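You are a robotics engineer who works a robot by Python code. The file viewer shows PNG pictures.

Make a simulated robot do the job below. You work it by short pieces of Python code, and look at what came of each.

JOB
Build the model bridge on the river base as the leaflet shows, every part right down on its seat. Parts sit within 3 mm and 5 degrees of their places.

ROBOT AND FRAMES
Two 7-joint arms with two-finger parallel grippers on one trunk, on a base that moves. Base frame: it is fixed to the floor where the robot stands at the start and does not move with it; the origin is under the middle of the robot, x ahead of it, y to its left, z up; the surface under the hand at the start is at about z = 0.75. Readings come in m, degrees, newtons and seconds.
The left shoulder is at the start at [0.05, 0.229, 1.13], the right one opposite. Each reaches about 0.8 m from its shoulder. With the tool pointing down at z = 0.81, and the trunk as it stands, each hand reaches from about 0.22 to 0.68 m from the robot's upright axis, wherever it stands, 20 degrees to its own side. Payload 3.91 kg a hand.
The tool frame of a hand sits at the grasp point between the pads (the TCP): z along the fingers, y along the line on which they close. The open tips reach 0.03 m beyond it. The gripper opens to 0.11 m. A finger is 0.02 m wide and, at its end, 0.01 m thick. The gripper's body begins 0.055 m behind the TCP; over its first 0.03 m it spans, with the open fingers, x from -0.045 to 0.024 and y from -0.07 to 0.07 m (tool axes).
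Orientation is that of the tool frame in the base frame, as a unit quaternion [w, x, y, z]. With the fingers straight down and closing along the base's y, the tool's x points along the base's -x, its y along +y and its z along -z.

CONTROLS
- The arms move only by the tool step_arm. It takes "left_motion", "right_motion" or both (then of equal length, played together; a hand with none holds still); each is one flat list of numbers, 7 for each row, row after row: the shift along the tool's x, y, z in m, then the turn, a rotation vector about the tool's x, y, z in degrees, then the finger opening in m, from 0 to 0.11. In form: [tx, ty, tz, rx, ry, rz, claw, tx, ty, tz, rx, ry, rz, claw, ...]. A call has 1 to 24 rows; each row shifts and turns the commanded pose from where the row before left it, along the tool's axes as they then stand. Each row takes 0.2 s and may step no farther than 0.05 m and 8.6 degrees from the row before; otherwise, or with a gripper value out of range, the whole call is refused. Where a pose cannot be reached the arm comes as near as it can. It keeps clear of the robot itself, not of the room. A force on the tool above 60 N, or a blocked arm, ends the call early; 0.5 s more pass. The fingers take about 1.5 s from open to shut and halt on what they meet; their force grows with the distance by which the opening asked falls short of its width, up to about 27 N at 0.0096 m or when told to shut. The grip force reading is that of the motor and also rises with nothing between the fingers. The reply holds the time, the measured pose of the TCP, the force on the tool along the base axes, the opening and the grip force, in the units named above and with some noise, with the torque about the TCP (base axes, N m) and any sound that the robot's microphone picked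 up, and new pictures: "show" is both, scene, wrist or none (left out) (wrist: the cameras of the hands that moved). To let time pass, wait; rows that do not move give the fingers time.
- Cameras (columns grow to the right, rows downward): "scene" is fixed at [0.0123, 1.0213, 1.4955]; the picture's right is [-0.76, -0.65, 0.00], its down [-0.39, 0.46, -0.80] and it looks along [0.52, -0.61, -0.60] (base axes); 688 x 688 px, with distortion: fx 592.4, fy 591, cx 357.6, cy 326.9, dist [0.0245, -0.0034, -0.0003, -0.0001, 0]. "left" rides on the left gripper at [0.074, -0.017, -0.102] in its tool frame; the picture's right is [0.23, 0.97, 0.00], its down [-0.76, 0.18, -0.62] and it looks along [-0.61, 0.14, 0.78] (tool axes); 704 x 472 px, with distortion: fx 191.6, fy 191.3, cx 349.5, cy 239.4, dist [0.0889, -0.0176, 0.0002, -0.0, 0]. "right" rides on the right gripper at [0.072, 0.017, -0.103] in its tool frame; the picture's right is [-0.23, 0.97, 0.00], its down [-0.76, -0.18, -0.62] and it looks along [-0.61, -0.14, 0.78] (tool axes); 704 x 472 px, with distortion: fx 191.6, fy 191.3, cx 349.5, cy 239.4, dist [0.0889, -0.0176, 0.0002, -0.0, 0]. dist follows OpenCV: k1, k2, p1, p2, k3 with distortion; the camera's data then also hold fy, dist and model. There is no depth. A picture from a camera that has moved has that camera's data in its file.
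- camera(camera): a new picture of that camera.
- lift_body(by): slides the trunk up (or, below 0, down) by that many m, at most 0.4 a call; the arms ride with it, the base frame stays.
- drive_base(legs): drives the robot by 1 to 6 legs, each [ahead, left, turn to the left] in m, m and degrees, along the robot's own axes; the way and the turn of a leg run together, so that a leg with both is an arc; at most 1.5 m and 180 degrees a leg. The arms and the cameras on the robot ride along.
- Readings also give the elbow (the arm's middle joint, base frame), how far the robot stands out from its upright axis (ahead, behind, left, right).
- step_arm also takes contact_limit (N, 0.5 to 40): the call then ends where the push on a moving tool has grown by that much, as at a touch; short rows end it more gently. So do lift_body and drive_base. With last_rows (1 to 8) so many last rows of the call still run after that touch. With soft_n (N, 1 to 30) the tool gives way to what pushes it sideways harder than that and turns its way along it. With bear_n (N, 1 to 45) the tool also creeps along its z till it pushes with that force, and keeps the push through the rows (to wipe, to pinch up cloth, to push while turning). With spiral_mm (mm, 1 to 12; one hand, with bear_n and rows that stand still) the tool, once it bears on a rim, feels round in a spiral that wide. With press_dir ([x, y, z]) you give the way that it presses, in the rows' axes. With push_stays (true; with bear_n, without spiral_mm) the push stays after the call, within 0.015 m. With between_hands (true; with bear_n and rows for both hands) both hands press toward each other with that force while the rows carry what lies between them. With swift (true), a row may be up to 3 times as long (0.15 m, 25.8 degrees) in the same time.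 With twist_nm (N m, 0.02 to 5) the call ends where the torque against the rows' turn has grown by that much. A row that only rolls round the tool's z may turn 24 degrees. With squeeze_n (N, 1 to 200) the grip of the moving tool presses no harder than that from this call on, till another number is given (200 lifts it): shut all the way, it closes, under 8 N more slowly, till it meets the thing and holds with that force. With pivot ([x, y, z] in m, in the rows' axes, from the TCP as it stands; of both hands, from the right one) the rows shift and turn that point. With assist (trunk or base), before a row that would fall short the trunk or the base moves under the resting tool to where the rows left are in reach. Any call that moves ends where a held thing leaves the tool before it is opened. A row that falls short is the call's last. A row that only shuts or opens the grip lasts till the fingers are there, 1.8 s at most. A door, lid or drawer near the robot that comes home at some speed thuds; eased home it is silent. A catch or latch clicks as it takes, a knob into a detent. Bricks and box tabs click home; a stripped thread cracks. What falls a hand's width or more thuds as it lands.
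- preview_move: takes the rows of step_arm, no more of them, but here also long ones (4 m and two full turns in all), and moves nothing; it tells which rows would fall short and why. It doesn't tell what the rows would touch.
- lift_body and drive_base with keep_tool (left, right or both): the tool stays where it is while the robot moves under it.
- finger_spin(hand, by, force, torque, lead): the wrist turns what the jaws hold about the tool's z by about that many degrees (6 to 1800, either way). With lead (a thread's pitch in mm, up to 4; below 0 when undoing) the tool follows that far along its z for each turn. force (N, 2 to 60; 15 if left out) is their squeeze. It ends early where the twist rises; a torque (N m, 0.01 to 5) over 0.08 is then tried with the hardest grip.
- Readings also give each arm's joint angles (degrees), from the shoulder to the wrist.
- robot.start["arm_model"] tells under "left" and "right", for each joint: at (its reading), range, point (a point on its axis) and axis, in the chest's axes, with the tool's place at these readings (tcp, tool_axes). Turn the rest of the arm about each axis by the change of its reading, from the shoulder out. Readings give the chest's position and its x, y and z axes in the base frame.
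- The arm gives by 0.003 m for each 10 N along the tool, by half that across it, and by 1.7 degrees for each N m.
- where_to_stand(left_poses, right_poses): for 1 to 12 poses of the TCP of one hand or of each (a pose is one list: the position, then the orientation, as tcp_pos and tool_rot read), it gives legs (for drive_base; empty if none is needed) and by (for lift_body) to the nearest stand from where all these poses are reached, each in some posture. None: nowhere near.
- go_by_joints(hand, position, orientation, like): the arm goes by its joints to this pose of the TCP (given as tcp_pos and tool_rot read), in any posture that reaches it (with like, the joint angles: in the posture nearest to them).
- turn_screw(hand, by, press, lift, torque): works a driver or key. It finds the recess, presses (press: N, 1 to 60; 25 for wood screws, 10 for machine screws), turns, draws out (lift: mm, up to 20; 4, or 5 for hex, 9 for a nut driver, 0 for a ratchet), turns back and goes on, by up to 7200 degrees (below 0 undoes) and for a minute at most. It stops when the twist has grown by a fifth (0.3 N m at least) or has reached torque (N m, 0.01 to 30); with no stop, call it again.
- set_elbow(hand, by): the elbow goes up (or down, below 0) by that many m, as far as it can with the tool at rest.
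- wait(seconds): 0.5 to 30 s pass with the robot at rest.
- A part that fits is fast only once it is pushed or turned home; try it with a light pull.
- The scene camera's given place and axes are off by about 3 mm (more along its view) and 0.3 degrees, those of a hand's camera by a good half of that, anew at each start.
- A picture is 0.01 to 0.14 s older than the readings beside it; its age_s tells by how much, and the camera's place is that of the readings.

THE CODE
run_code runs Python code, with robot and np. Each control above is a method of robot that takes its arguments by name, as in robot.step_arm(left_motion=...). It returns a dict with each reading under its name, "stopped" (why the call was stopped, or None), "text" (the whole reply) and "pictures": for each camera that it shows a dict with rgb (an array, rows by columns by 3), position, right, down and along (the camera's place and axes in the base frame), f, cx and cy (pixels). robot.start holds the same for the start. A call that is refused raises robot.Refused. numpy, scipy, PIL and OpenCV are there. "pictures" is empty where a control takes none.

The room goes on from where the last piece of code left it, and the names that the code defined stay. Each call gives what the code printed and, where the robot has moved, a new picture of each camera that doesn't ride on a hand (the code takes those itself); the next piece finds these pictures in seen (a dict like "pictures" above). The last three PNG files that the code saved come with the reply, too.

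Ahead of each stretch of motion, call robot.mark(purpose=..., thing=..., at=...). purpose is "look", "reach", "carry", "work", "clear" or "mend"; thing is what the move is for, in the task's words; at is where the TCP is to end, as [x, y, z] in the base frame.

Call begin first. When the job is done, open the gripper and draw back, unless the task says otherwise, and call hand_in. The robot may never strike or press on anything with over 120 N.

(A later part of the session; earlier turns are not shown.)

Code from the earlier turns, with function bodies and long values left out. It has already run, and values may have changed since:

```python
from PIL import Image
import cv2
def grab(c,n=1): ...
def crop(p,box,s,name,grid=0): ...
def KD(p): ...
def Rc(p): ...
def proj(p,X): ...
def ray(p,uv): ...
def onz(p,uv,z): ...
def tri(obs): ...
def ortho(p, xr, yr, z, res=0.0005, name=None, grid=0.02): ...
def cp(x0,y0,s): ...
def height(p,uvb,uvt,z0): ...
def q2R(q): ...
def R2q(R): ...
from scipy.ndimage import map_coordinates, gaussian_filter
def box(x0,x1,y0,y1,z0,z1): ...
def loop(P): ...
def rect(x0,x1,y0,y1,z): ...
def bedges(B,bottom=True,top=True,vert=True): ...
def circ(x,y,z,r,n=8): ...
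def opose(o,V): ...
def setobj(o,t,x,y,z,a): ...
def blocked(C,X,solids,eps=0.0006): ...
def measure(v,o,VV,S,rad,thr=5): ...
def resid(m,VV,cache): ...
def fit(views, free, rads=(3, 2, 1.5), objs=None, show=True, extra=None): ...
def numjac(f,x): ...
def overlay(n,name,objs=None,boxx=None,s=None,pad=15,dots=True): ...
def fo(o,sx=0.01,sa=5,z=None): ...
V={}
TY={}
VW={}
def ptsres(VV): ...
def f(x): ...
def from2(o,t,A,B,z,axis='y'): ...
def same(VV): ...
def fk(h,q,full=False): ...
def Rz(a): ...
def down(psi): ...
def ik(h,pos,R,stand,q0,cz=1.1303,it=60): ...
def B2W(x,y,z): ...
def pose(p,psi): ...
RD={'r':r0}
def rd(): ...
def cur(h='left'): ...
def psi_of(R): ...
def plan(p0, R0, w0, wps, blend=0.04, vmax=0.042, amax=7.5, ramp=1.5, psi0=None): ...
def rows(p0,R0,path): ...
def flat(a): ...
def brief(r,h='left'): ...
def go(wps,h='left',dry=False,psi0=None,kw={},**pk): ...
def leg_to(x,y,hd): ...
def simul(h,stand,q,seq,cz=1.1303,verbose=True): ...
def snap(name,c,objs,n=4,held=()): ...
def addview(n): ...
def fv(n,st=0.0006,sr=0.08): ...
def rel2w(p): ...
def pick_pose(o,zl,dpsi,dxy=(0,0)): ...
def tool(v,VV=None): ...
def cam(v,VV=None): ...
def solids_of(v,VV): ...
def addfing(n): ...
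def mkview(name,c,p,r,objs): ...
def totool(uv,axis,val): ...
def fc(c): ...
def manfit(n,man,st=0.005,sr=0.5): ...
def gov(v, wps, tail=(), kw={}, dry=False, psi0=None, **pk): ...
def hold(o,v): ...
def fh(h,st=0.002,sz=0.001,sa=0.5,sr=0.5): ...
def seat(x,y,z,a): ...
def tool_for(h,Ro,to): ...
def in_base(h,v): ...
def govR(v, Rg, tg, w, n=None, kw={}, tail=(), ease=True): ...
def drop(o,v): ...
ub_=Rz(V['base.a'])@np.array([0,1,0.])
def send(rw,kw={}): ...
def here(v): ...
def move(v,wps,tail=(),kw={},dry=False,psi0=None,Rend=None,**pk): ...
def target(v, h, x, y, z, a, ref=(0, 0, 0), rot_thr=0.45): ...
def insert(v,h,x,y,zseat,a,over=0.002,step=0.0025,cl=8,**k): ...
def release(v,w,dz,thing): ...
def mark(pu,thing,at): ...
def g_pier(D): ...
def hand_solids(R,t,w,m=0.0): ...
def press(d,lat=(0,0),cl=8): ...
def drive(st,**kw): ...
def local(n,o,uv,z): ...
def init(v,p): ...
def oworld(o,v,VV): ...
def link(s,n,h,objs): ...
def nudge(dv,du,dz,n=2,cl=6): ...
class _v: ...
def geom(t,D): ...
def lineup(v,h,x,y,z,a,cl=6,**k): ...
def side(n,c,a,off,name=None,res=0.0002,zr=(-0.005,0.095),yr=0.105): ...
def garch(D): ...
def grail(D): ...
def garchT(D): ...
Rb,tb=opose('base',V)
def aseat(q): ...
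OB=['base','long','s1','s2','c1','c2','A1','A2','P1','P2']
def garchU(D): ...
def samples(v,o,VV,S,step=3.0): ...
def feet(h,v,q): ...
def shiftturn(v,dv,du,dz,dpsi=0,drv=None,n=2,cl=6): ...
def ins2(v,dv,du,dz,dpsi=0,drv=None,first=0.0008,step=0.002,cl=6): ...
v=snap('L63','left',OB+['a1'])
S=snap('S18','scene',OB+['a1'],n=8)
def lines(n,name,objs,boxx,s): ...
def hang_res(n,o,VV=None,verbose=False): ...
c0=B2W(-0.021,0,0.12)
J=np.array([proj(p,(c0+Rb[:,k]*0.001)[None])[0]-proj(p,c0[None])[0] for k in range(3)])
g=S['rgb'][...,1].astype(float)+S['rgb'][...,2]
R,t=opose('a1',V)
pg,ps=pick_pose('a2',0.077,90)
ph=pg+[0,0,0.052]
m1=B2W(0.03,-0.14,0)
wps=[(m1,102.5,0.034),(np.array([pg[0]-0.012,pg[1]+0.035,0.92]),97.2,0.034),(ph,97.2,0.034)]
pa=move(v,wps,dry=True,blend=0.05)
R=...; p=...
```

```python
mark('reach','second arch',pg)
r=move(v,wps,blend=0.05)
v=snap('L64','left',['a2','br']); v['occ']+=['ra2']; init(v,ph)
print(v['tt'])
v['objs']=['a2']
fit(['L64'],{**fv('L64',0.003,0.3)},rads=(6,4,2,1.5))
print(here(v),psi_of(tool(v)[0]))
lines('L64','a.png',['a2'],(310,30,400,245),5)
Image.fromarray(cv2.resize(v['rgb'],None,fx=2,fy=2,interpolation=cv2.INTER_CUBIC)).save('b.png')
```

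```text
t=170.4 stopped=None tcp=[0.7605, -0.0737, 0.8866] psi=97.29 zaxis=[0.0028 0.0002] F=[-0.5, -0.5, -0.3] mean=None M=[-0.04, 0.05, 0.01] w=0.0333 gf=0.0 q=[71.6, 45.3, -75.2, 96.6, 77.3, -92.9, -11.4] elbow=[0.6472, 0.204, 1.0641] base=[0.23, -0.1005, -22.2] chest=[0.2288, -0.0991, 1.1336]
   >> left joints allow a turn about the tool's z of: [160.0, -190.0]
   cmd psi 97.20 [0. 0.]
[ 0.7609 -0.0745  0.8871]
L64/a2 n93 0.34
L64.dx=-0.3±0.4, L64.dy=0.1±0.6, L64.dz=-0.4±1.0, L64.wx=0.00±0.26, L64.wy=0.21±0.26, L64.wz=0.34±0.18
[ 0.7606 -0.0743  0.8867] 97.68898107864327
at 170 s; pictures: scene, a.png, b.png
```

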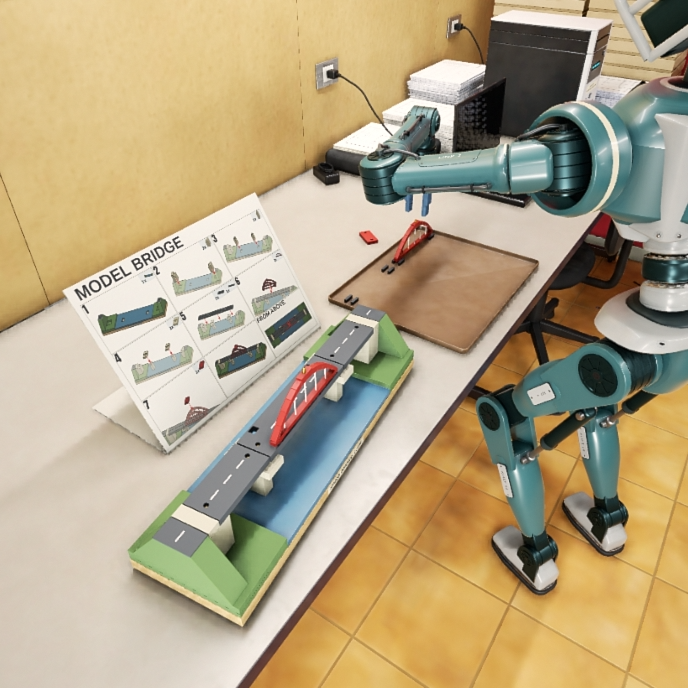

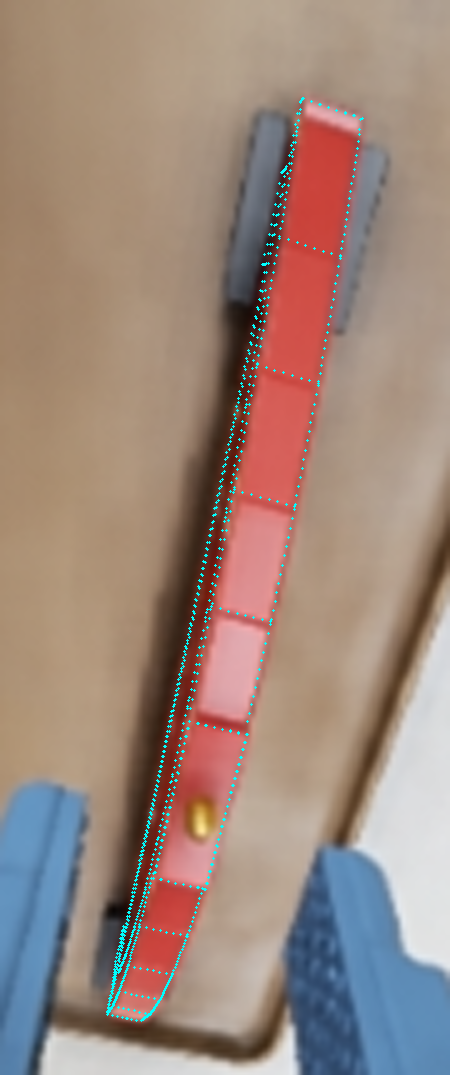

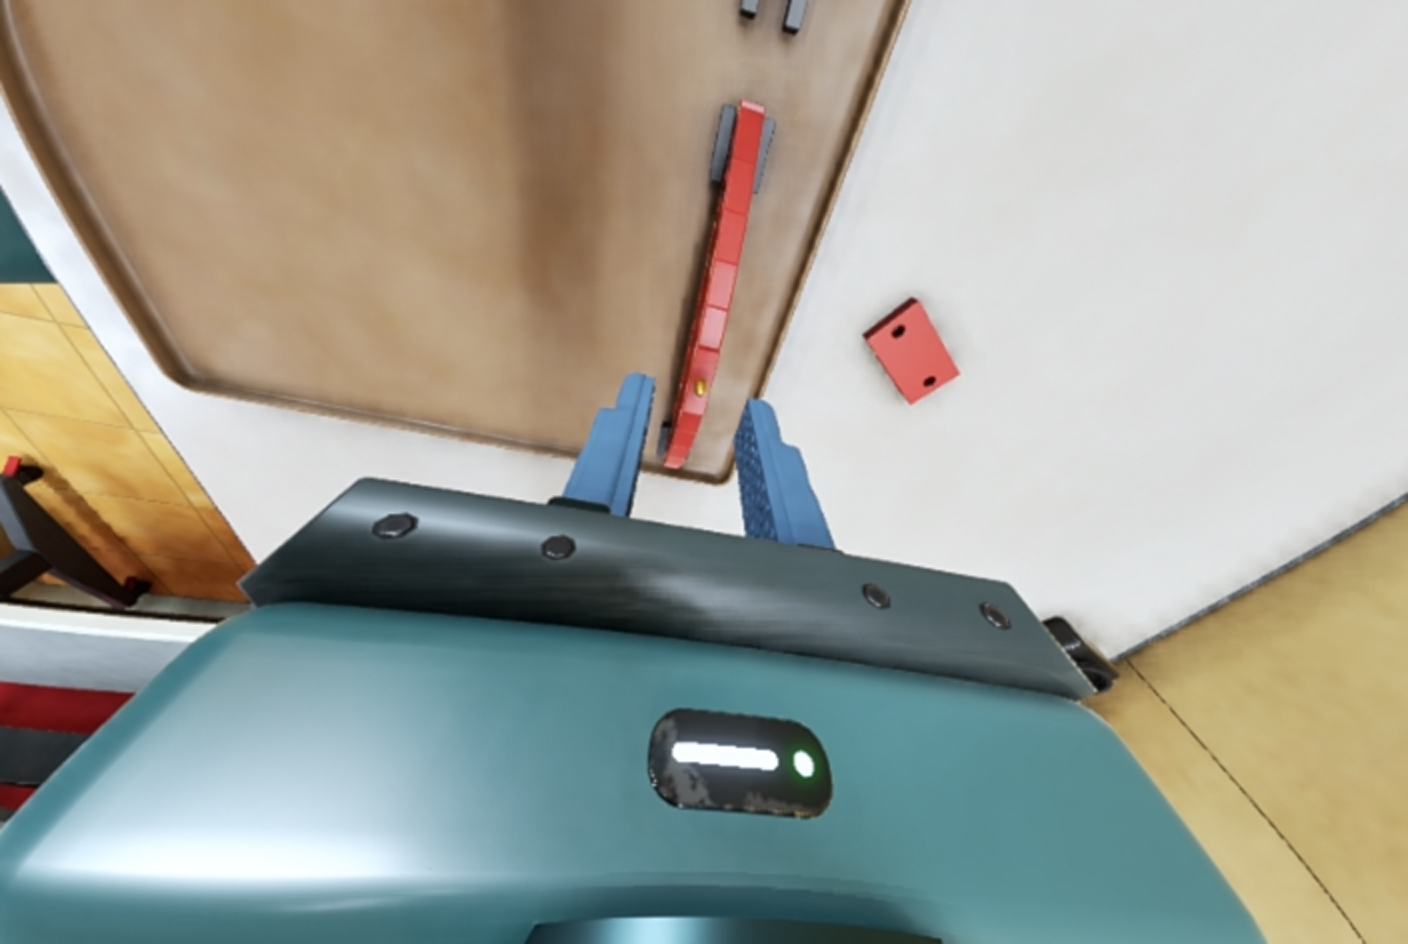

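```python
S=snap('S19','scene',OB+['a1'],n=12)
r=move(v,[(pg,97.0,0.030)],tail=[0.0],vmax=0.025)
v=snap('L65','left',['a2']); v['occ']+=['ra2']; init(v,pg)
print(v['tt'])
fit(['L65'],{**fv('L65',0.001,0.3)},rads=(4,3,2,1.5))
lines('L65','a.png',['a2'],(320,20,410,265),4)
print(here(v),psi_of(tool(v)[0]))
fit(['L63','S19'],{**fv('L63',0.002,0.3),**fo('a1',0.002,0.5,0.003),'a1.r':0.5,'a1.p':1.0},rads=(2,1.5,1.5))
print(in_base('a1',v)); print('feet L,R',feet('a1',v,-1)); print(hang_res('S19','a1'))
lines('S19','b.png',['a1','long'],(285,350,345,405),18)
```

```text
t=172.1 stopped=None tcp=[0.762, -0.073, 0.8323] psi=97.29 zaxis=[0.0041 0.0017] F=[-0.1, 0.3, 0.0] mean=None M=[0.0, -0.04, 0.01] w=0.0094 gf=27.5 q=[67.3, 44.3, -78.5, 93.3, 73.6, -86.4, -12.8] elbow=[0.6424, 0.1999, 1.0485] base=[0.23, -0.1005, -22.2] chest=[0.2303, -0.0976, 1.1362]
   >> left joints allow a turn about the tool's z of: [160.0, -190.0]
   cmd psi 97.00 [0. 0.]
[ 0.7621 -0.0735  0.8341]
L65/a2 n104 0.33
L65.dx=0.2±0.2, L65.dy=-0.1±0.4, L65.dz=-0.5±0.8, L65.wx=-0.17±0.27, L65.wy=0.44±0.25, L65.wz=0.44±0.20
[ 0.7623 -0.0737  0.8336] 97.7452504849084
L63/base n45 0.22; L63/long n195 0.31; L63/s1 n50 0.25; L63/s2 n20 0.37; L63/c1 n56 0.24; L63/c2 n15 0.24; L63/a1 n92 0.29; S19/base n417 0.16; S19/long n131 0.19; S19/s1 n132 0.19; S19/s2 n73 0.18; S19/c1 n21 0.17; S19/c2 n13 0.09; S19/A1 n35 0.14; S19/A2 n45 0.28; S19/P1 n9 0.04; S19/P2 n9 0.40; S19/a1 n120 0.18
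L63.dx=0.4±0.4, L63.dy=-1.8±0.5, L63.dz=1.0±0.3, L63.wx=-0.02±0.17, L63.wy=-0.01±0.16, L63.wz=0.09±0.07, a1.x=490.0±0.4, a1.y=578.1±0.3, a1.a=14.13±0.19, a1.z=854.6±0.6, a1.r=0.14±0.33, a1.p=0.05±0.32
(array([-21.63,  -0.14, 102.57]), array([ 0.14,  0.05, -0.04]))
feet L,R [array([-0.43,  0.34, -8.06]), array([-1.34,  0.4 , -8.03])]
[ 0.5423 -0.6683 -0.1513 -0.1007  0.5126]
at 172 s; pictures: scene, a.png, b.png
```

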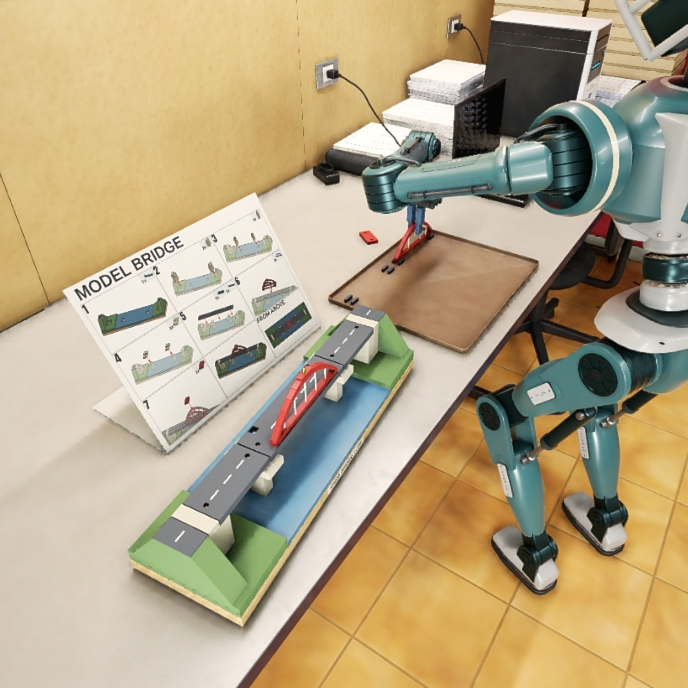

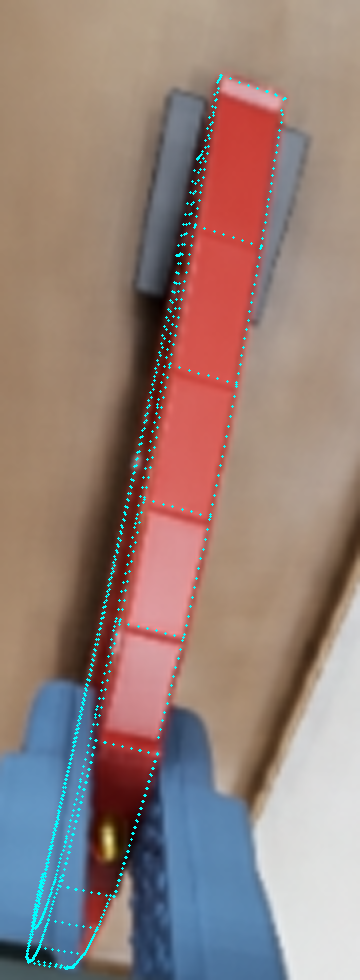

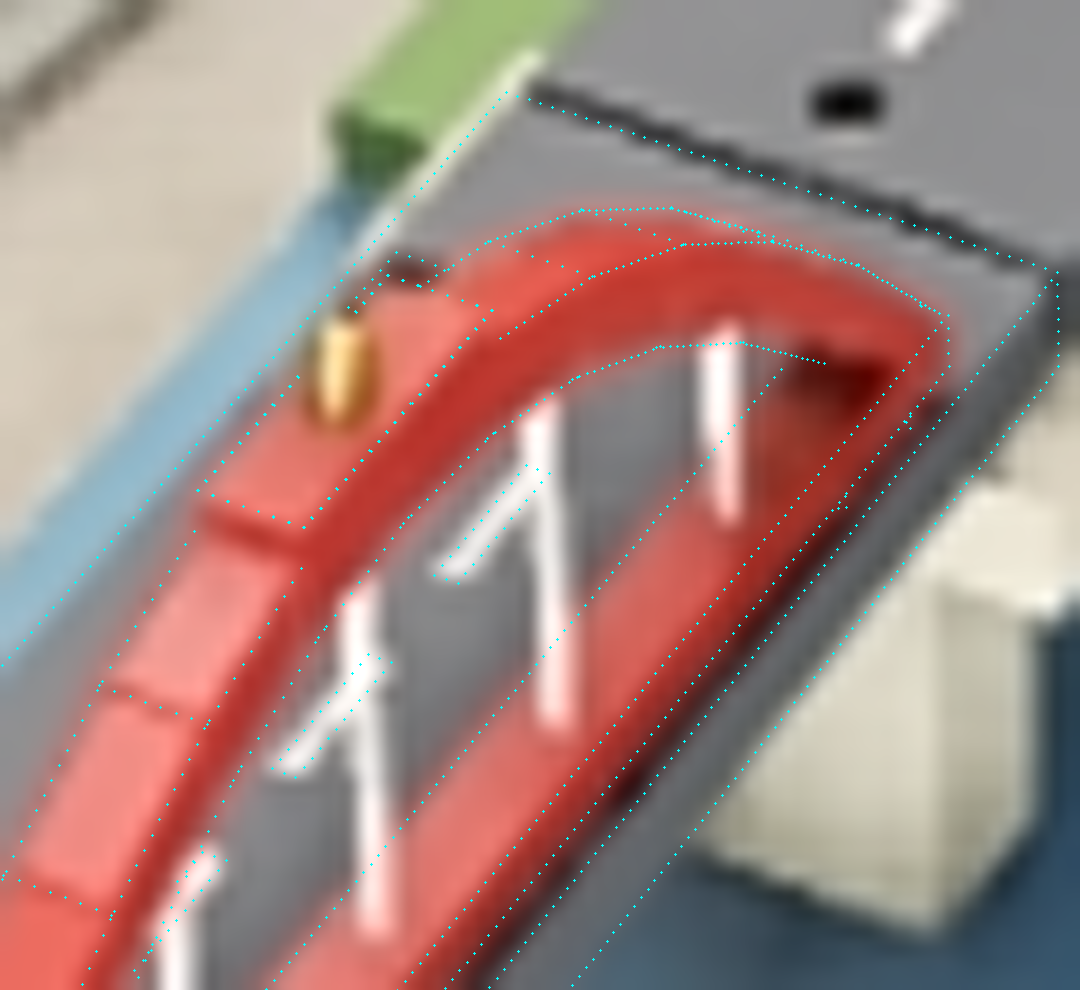

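```python
h=hold('a2',v); print({k:round(V[h+'.'+k],4) for k in 'xyzrpa'}); print({k:round(V['ha1.'+k],4) for k in 'xyzrpa'})
for k in 'xyzrpa': V[h+'.'+k]=V['ha1.'+k]
V[h+'.x']-=0.001
fit(['L65'],fh(h,0.0015,0.0006,0.2,0.25),rads=(3,2,1.5),objs=[h])
a=VW['L58']['rgb'][20:265,320:410]; b=v['rgb'][20:265,320:410]
Image.fromarray(cv2.resize(np.concatenate([a,b],1),None,fx=4,fy=4,interpolation=cv2.INTER_CUBIC)).save('a.png')
sx,sy,sz,sa=aseat(1); print(sx,sy,sz,sa)
Ro,to=seat(sx,sy,sz+V['Az1']+0.010,sa); Rt_,pt=tool_for(h,Ro,to); print(pt,psi_of(Rt_),Rt_[:2,2])
p0=here(v); pse=psi_of(Rt_)
m1=B2W(0.07,-0.45,0); m1[2]=0.975
m2=B2W(sx+0.006,-0.03,0); m2[2]=0.975
wps=[(p0+[0,0,0.07],97.0,0.0),(m1,100,0.0),(m2,pse,0.0),(pt,pse,0.0)]
pa=move(v,wps,dry=True,blend=[0.04,0.05,0.04],ramp=2)
for p,R,w in pa: print(np.round(p,3),np.round(Rb.T@(p-tb),3),round(psi_of(R),1),round(w,3))
```

```text
{'x': -0.0011, 'y': -0.0002, 'z': 0.0773, 'r': 179.9283, 'p': 0.5071, 'a': 90.3912}
{'x': 0.0006, 'y': -0.0003, 'z': 0.0764, 'r': 180.3918, 'p': 0.413, 'a': 90.0508}
L65/ha2 n104 0.30
ha2.x=-1.1±0.2, ha2.y=0.1±0.3, ha2.z=76.4±0.6, ha2.a=90.23±0.15, ha2.r=180.40±0.24, ha2.p=0.68±0.20
0.02105580267161665 -0.00028312487224725716 0.10081359613533557 0.2928878984782841
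[0.5319 0.5902 0.949 ] 104.69002059023845 [-0.0098 -0.0098]
21 rows; every row is in reach
[ 0.762 -0.074  0.844] [ 0.083 -0.699  0.092] 97.0 0.0
[ 0.762 -0.073  0.875] [ 0.083 -0.698  0.123] 97.0 0.0
[ 0.756 -0.053  0.908] [ 0.082 -0.677  0.156] 97.3 0.0
[ 0.745 -0.016  0.921] [ 0.08  -0.638  0.169] 97.7 0.0
[0.733 0.022 0.932] [ 0.078 -0.599  0.18 ] 98.2 0.0
[0.721 0.06  0.944] [ 0.076 -0.56   0.192] 98.7 0.0
[0.71  0.097 0.955] [ 0.074 -0.52   0.203] 99.2 0.0
[0.698 0.135 0.966] [ 0.071 -0.481  0.214] 99.6 0.0
[0.685 0.173 0.973] [ 0.069 -0.44   0.221] 100.1 0.0
[0.672 0.212 0.975] [ 0.065 -0.4    0.223] 100.6 0.0
[0.658 0.251 0.975] [ 0.061 -0.359  0.223] 101.0 0.0
[0.644 0.289 0.975] [ 0.056 -0.318  0.223] 101.5 0.0
[0.63  0.328 0.975] [ 0.052 -0.277  0.223] 101.9 0.0
[0.615 0.366 0.975] [ 0.048 -0.236  0.223] 102.4 0.0
[0.601 0.405 0.975] [ 0.044 -0.195  0.223] 102.8 0.0
[0.587 0.443 0.975] [ 0.04  -0.155  0.223] 103.3 0.0
[0.573 0.482 0.975] [ 0.036 -0.114  0.223] 103.8 0.0
[0.559 0.521 0.975] [ 0.031 -0.073  0.223] 104.2 0.0
[0.545 0.559 0.971] [ 0.027 -0.032  0.219] 104.6 0.0
[0.535 0.583 0.955] [ 0.023 -0.006  0.203] 104.7 0.0
[0.532 0.59  0.949] [0.022 0.001 0.197] 104.7 0.0
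at 172 s; pictures: scene, a.png
```

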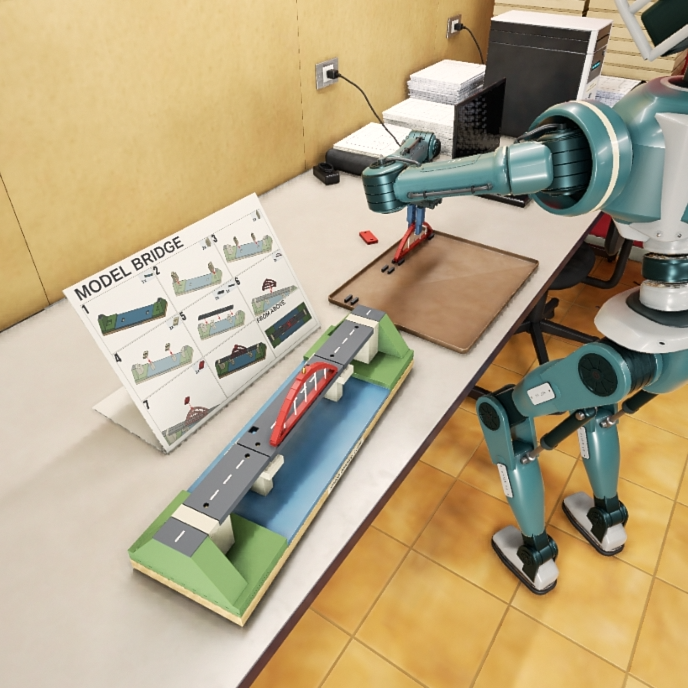

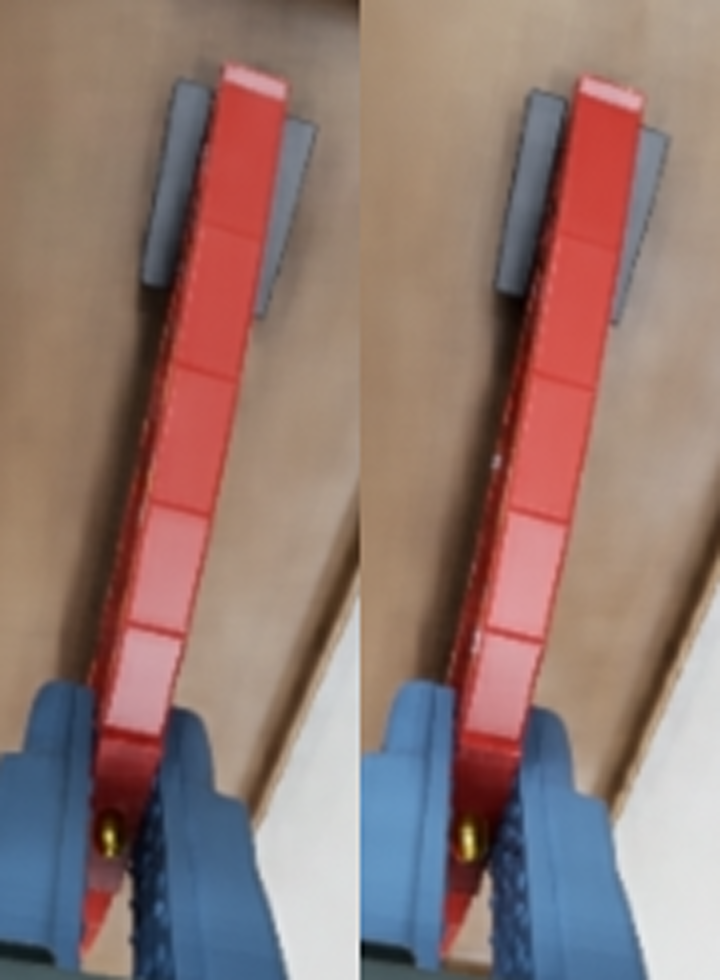

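```python
pt=pt+Rz(V['base.a'])@np.array([-0.0004,0.0012,0]); pse=104.5
wps=[(p0+[0,0,0.07],97.0,0.0),(m1,100,0.0),(m2,pse,0.0),(pt,pse,0.0)]
mark('carry','second arch',pt-[0,0,0.019])
r=move(v,wps,blend=[0.04,0.05,0.04],ramp=2)
OB2=OB+['a1']
v=snap('L66','left',OB2,held=[h]); init(v,pt-0.002*ub_)
S=snap('S20','scene',OB2,n=8)
print(v['tt'])
fit(['L66'],{**fv('L66',0.003,0.3)},rads=(6,4,2,1.5),objs=OB)
print(here(v),psi_of(tool(v)[0])); print(in_base(h,v),np.round([sx*1000,sy*1000,sz*1000,sa],2)); print('feet L,R',feet(h,v,1))
lines('L66','a.png',[h,'long','a1'],(270,0,420,130),8)
lines('L66','b.png',[h,'long','a1'],(260,130,410,270),7)
Image.fromarray(cv2.resize(S['rgb'][320:470,210:360],None,fx=7,fy=7,interpolation=cv2.INTER_CUBIC)).save('c.png')
```

```text
t=176.8 stopped=None tcp=[0.5299, 0.592, 0.9473] psi=104.54 zaxis=[0.0028 0.0004] F=[0.4, 0.5, -1.3] mean=None M=[0.02, 0.01, 0.01] w=0.0093 gf=26.9 q=[79.3, 127.5, -90.1, 69.6, 99.2, -84.1, -111.8] elbow=[0.2995, 0.3965, 1.1621] base=[0.23, -0.1005, -22.2] chest=[0.2307, -0.0983, 1.1317]
   >> left joints allow a turn about the tool's z of: [60.0, -290.0]
   cmd psi 104.50 [0. 0.]
[0.5315 0.5898 0.9472]
L66/base n39 0.22; L66/long n77 0.11; L66/s1 n4 0.72; L66/c1 n29 0.13
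L66.dx=0.4±0.3, L66.dy=-0.0±0.4, L66.dz=0.9±0.6, L66.wx=-0.03±0.24, L66.wy=-0.01±0.16, L66.wz=0.25±0.10
[0.5319 0.5898 0.9481] 104.9025203257605
(array([ 21.98,  -0.23, 119.68]), array([ 0.4 , -0.74,  0.51])) [ 21.06  -0.28 100.81   0.29]
feet L,R [array([0.63, 0.07, 9.41]), array([1.22, 0.13, 8.71])]
at 177 s; pictures: scene, a.png, b.png, c.png
```

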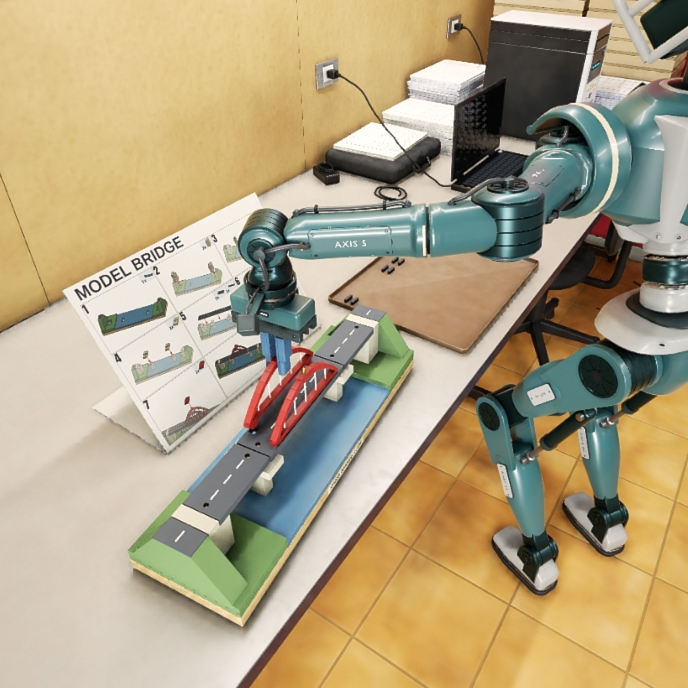

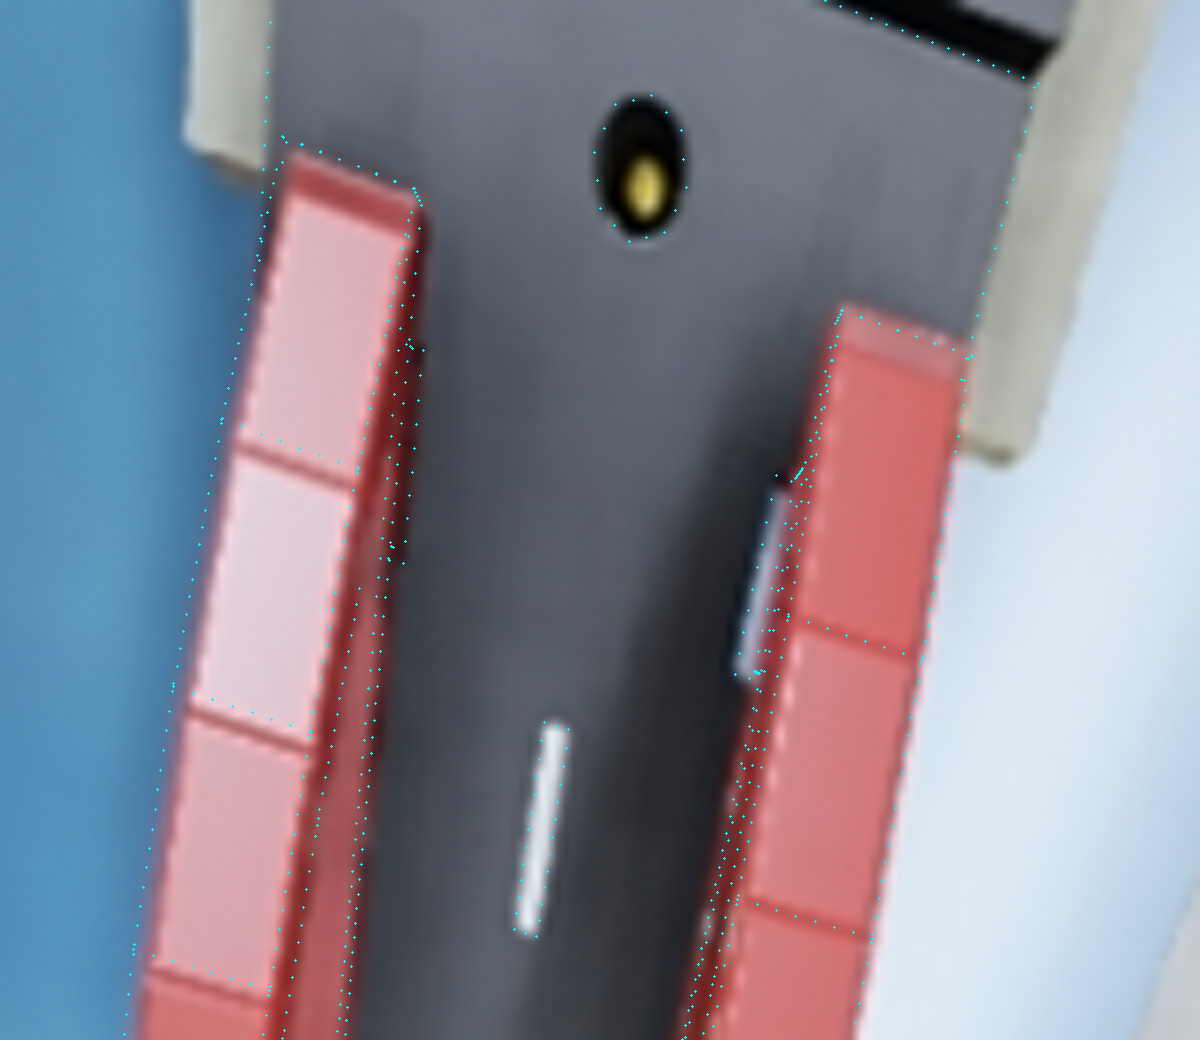

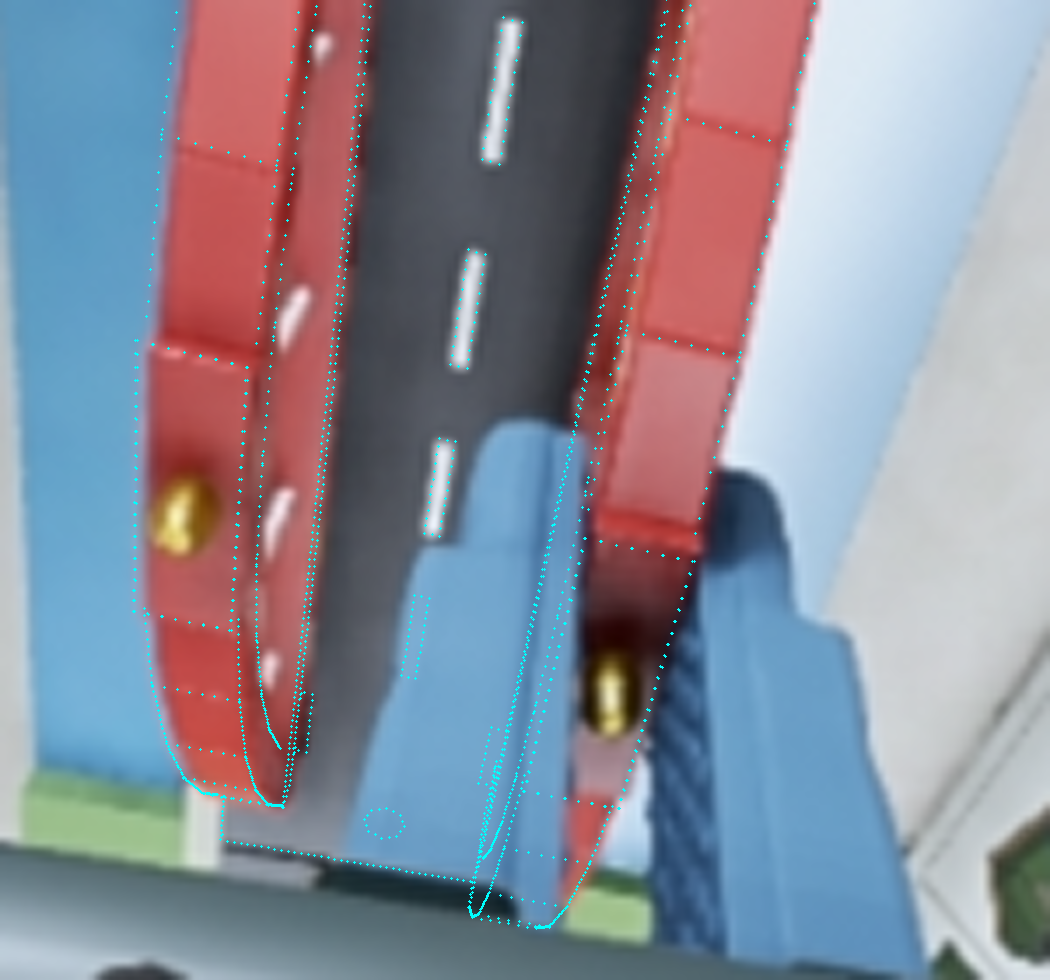

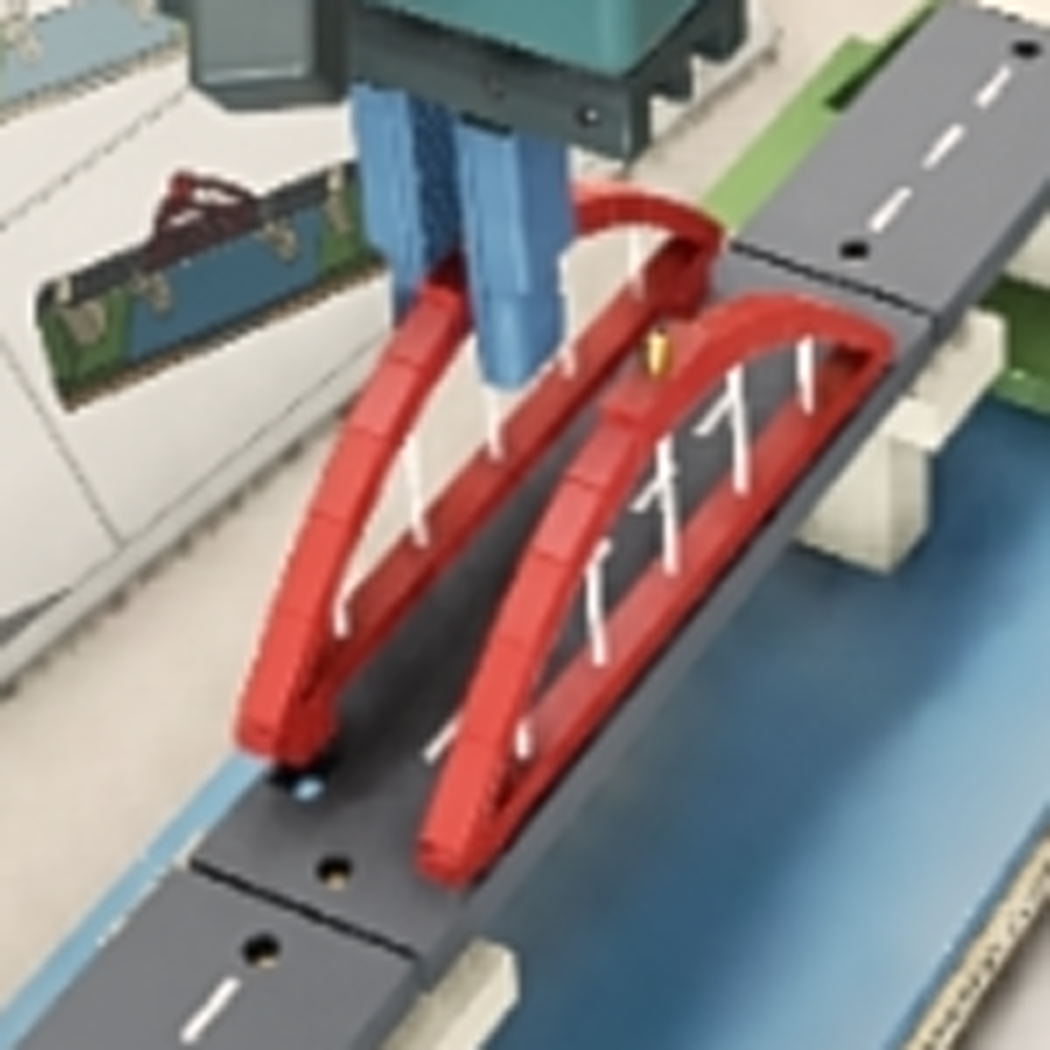

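```python
fit(['L66','S19'],{**fv('L66',0.002,0.3),**fo('a1',0.002,0.5,0.003),'a1.r':0.3,'a1.p':0.5},rads=(3,2,1.5,1.5),objs=OB2)
print('a1',in_base('a1',v)); print('feet L,R',feet('a1',v,-1)); print(hang_res('S19','a1'))
link(S,'L66',h,['long','s1','s2','c1','c2','a1']); S['mask']=[[(220,270),(322,270),(322,342),(292,346),(291,377),(276,377),(275,358),(264,368),(220,340)]]
fit(['L66','S20'],{**fv('L66',0.002,0.3),**fh(h,0.0005,0.0007,0.25,0.3)},rads=(2,1.5,1.5))
print(in_base(h,v),np.round([sx*1000,sy*1000,sz*1000,sa],2)); print('feet L,R',feet(h,v,1))
lines('L66','a.png',[h,'long','a1'],(270,0,420,130),8)
lines('S20','b.png',[h,'long','a1'],(235,340,345,455),9)
```

```text
L66/base n39 0.26; L66/long n77 0.11; L66/s1 n5 0.58; L66/c1 n29 0.22; L66/a1 n122 0.52; S19/base n417 0.16; S19/long n133 0.19; S19/s1 n132 0.19; S19/s2 n73 0.18; S19/c1 n21 0.17; S19/c2 n13 0.09; S19/A1 n35 0.14; S19/A2 n45 0.28; S19/P1 n9 0.04; S19/P2 n9 0.40; S19/a1 n122 0.17
L66.dx=0.4±0.3, L66.dy=-0.0±0.4, L66.dz=1.1±0.5, L66.wx=-0.02±0.22, L66.wy=-0.01±0.15, L66.wz=0.24±0.10, a1.x=490.6±0.3, a1.y=578.1±0.2, a1.a=14.33±0.15, a1.z=853.6±0.4, a1.r=0.15±0.22, a1.p=0.11±0.27
a1 (array([-21.09,  -0.33, 101.65]), array([0.15, 0.11, 0.16]))
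feet L,R [array([-0.17,  0.14, -8.97]), array([-0.52,  0.2 , -8.97])]
[ 0.5648 -0.4839  0.0839  0.2131  0.8765]
L66/base n38 0.14; L66/long n77 0.17; L66/s1 n4 0.81; L66/c1 n30 0.21; L66/a1 n122 0.52; L66/ha2 n108 0.27; S20/long n108 0.18; S20/s1 n133 0.21; S20/s2 n73 0.16; S20/c1 n25 0.35; S20/c2 n9 0.07; S20/a1 n117 0.16; S20/ha2 n106 0.24
L66.dx=0.3±0.1, L66.dy=-0.3±0.3, L66.dz=0.5±0.3, L66.wx=0.09±0.18, L66.wy=0.02±0.09, L66.wz=0.16±0.08, ha2.x=-0.7±0.2, ha2.y=-0.0±0.2, ha2.z=77.1±0.4, ha2.a=90.22±0.13, ha2.r=180.29±0.24, ha2.p=0.34±0.19
(array([ 21.79,   0.18, 118.54]), array([ 0.42, -0.39,  0.43])) [ 21.06  -0.28 100.81   0.29]
feet L,R [array([0.54, 0.48, 8.3 ]), array([0.92, 0.53, 7.55])]
at 177 s; pictures: a.png, b.png
```

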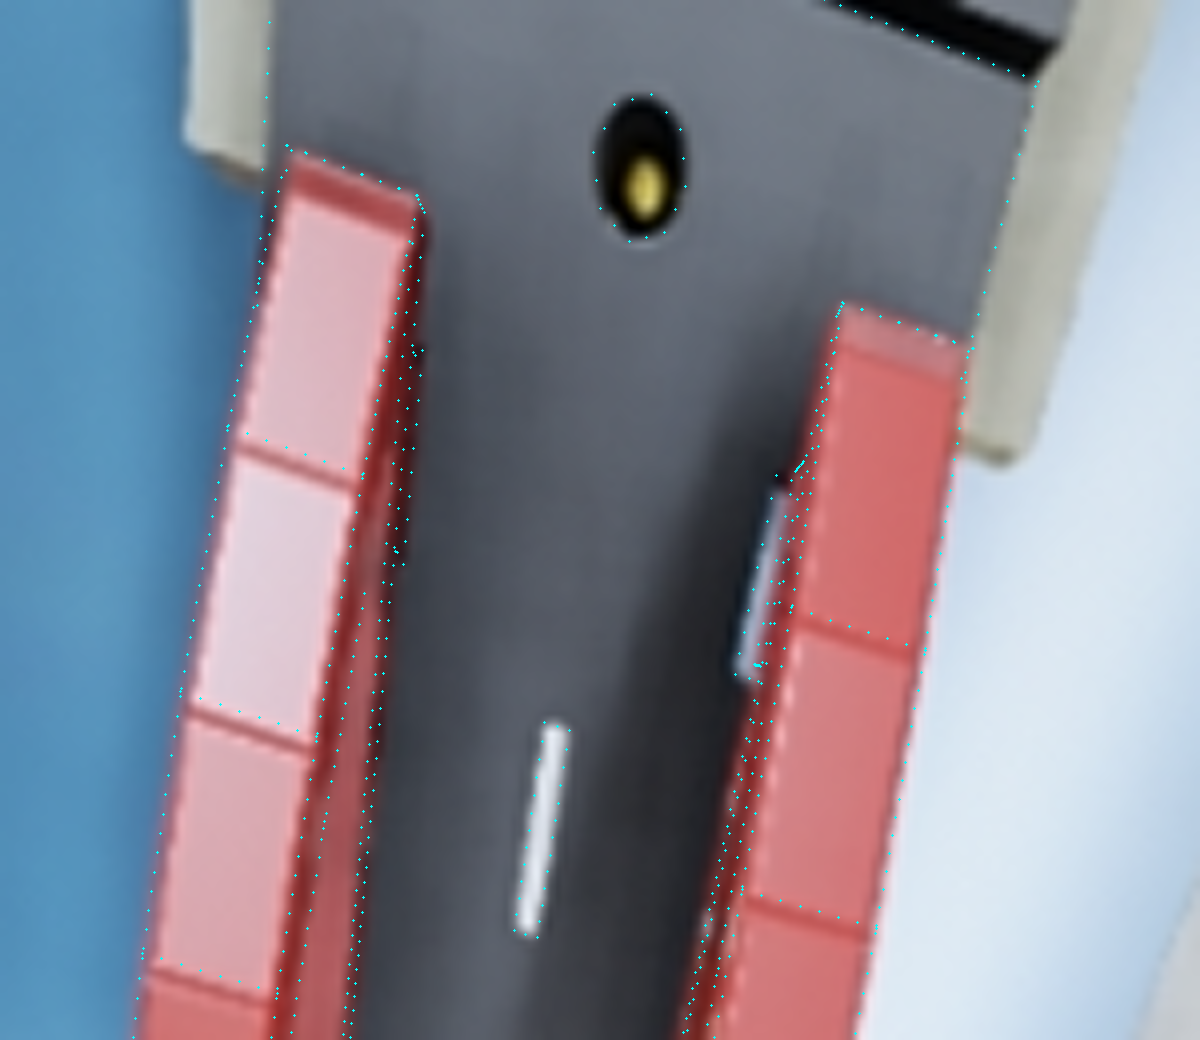

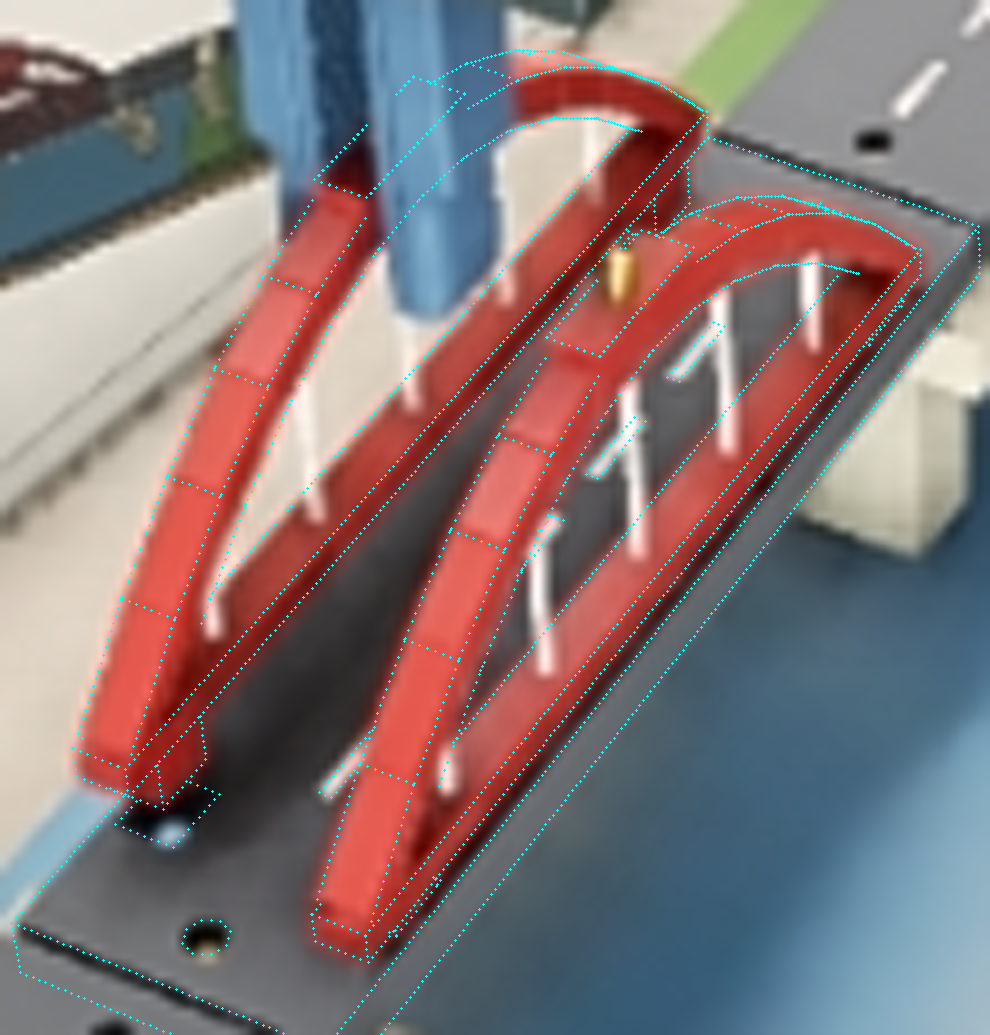

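```python
r=ins2(v,-0.0005,-0.0003,0.0190,0.0,first=0.002,step=0.0024)
v=snap('L67','left',OB2,held=[h]); init(v,np.array(RD['tg'])+[0,0,0.002])
S=snap('S21','scene',OB2,n=8); link(S,'L67',h,['long','s1','s2','c1','c2','a1']); S['mask']=[[(220,270),(322,270),(322,350),(292,354),(291,385),(276,385),(275,366),(264,376),(220,348)]]
print(v['tt'],RD['tg'])
fit(['L67'],{**fv('L67',0.003,0.3)},rads=(6,4,2,1.5),objs=OB2)
print(in_base(h,v),np.round([sx*1000,sy*1000,sz*1000,sa],2)); print('feet L,R',feet(h,v,1))
lines('L67','a.png',[h,'long','a1'],(260,0,420,130),7)
lines('S21','b.png',[h,'long','a1'],(235,340,345,455),9)
```

```text
t=179.1 stopped=None tcp=[0.5291, 0.5913, 0.9307] psi=104.70 zaxis=[0.0024 0.0032] F=[-0.7, 0.5, 4.3] mean=[-0.32, -0.21, 4.25] M=[0.0, 0.01, -0.03] w=0.0093 gf=26.6 q=[80.8, 127.3, -93.3, 69.7, 99.0, -81.9, -111.7] elbow=[0.3011, 0.3999, 1.1567] base=[0.23, -0.1005, -22.2] chest=[0.2304, -0.0988, 1.1317]
   >> left joints allow a turn about the tool's z of: [60.0, -290.0]
   cmd psi 104.50 [0. 0.]
[0.5303 0.5898 0.93  ] [0.5314 0.5891 0.9286]
L67/base n39 0.25; L67/long n69 0.13; L67/c1 n27 0.19; L67/a1 n124 0.54
L67.dx=0.7±0.1, L67.dy=-0.4±0.3, L67.dz=1.3±0.4, L67.wx=-0.13±0.22, L67.wy=-0.07±0.09, L67.wz=0.00±0.10
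(array([ 21.13,  -0.01, 102.28]), array([ 0.22, -0.49,  0.51])) [ 21.06  -0.28 100.81   0.29]
feet L,R [array([-0.22,  0.25, -8.23]), array([ 0.38,  0.31, -8.43])]
at 179 s; pictures: scene, a.png, b.png
```

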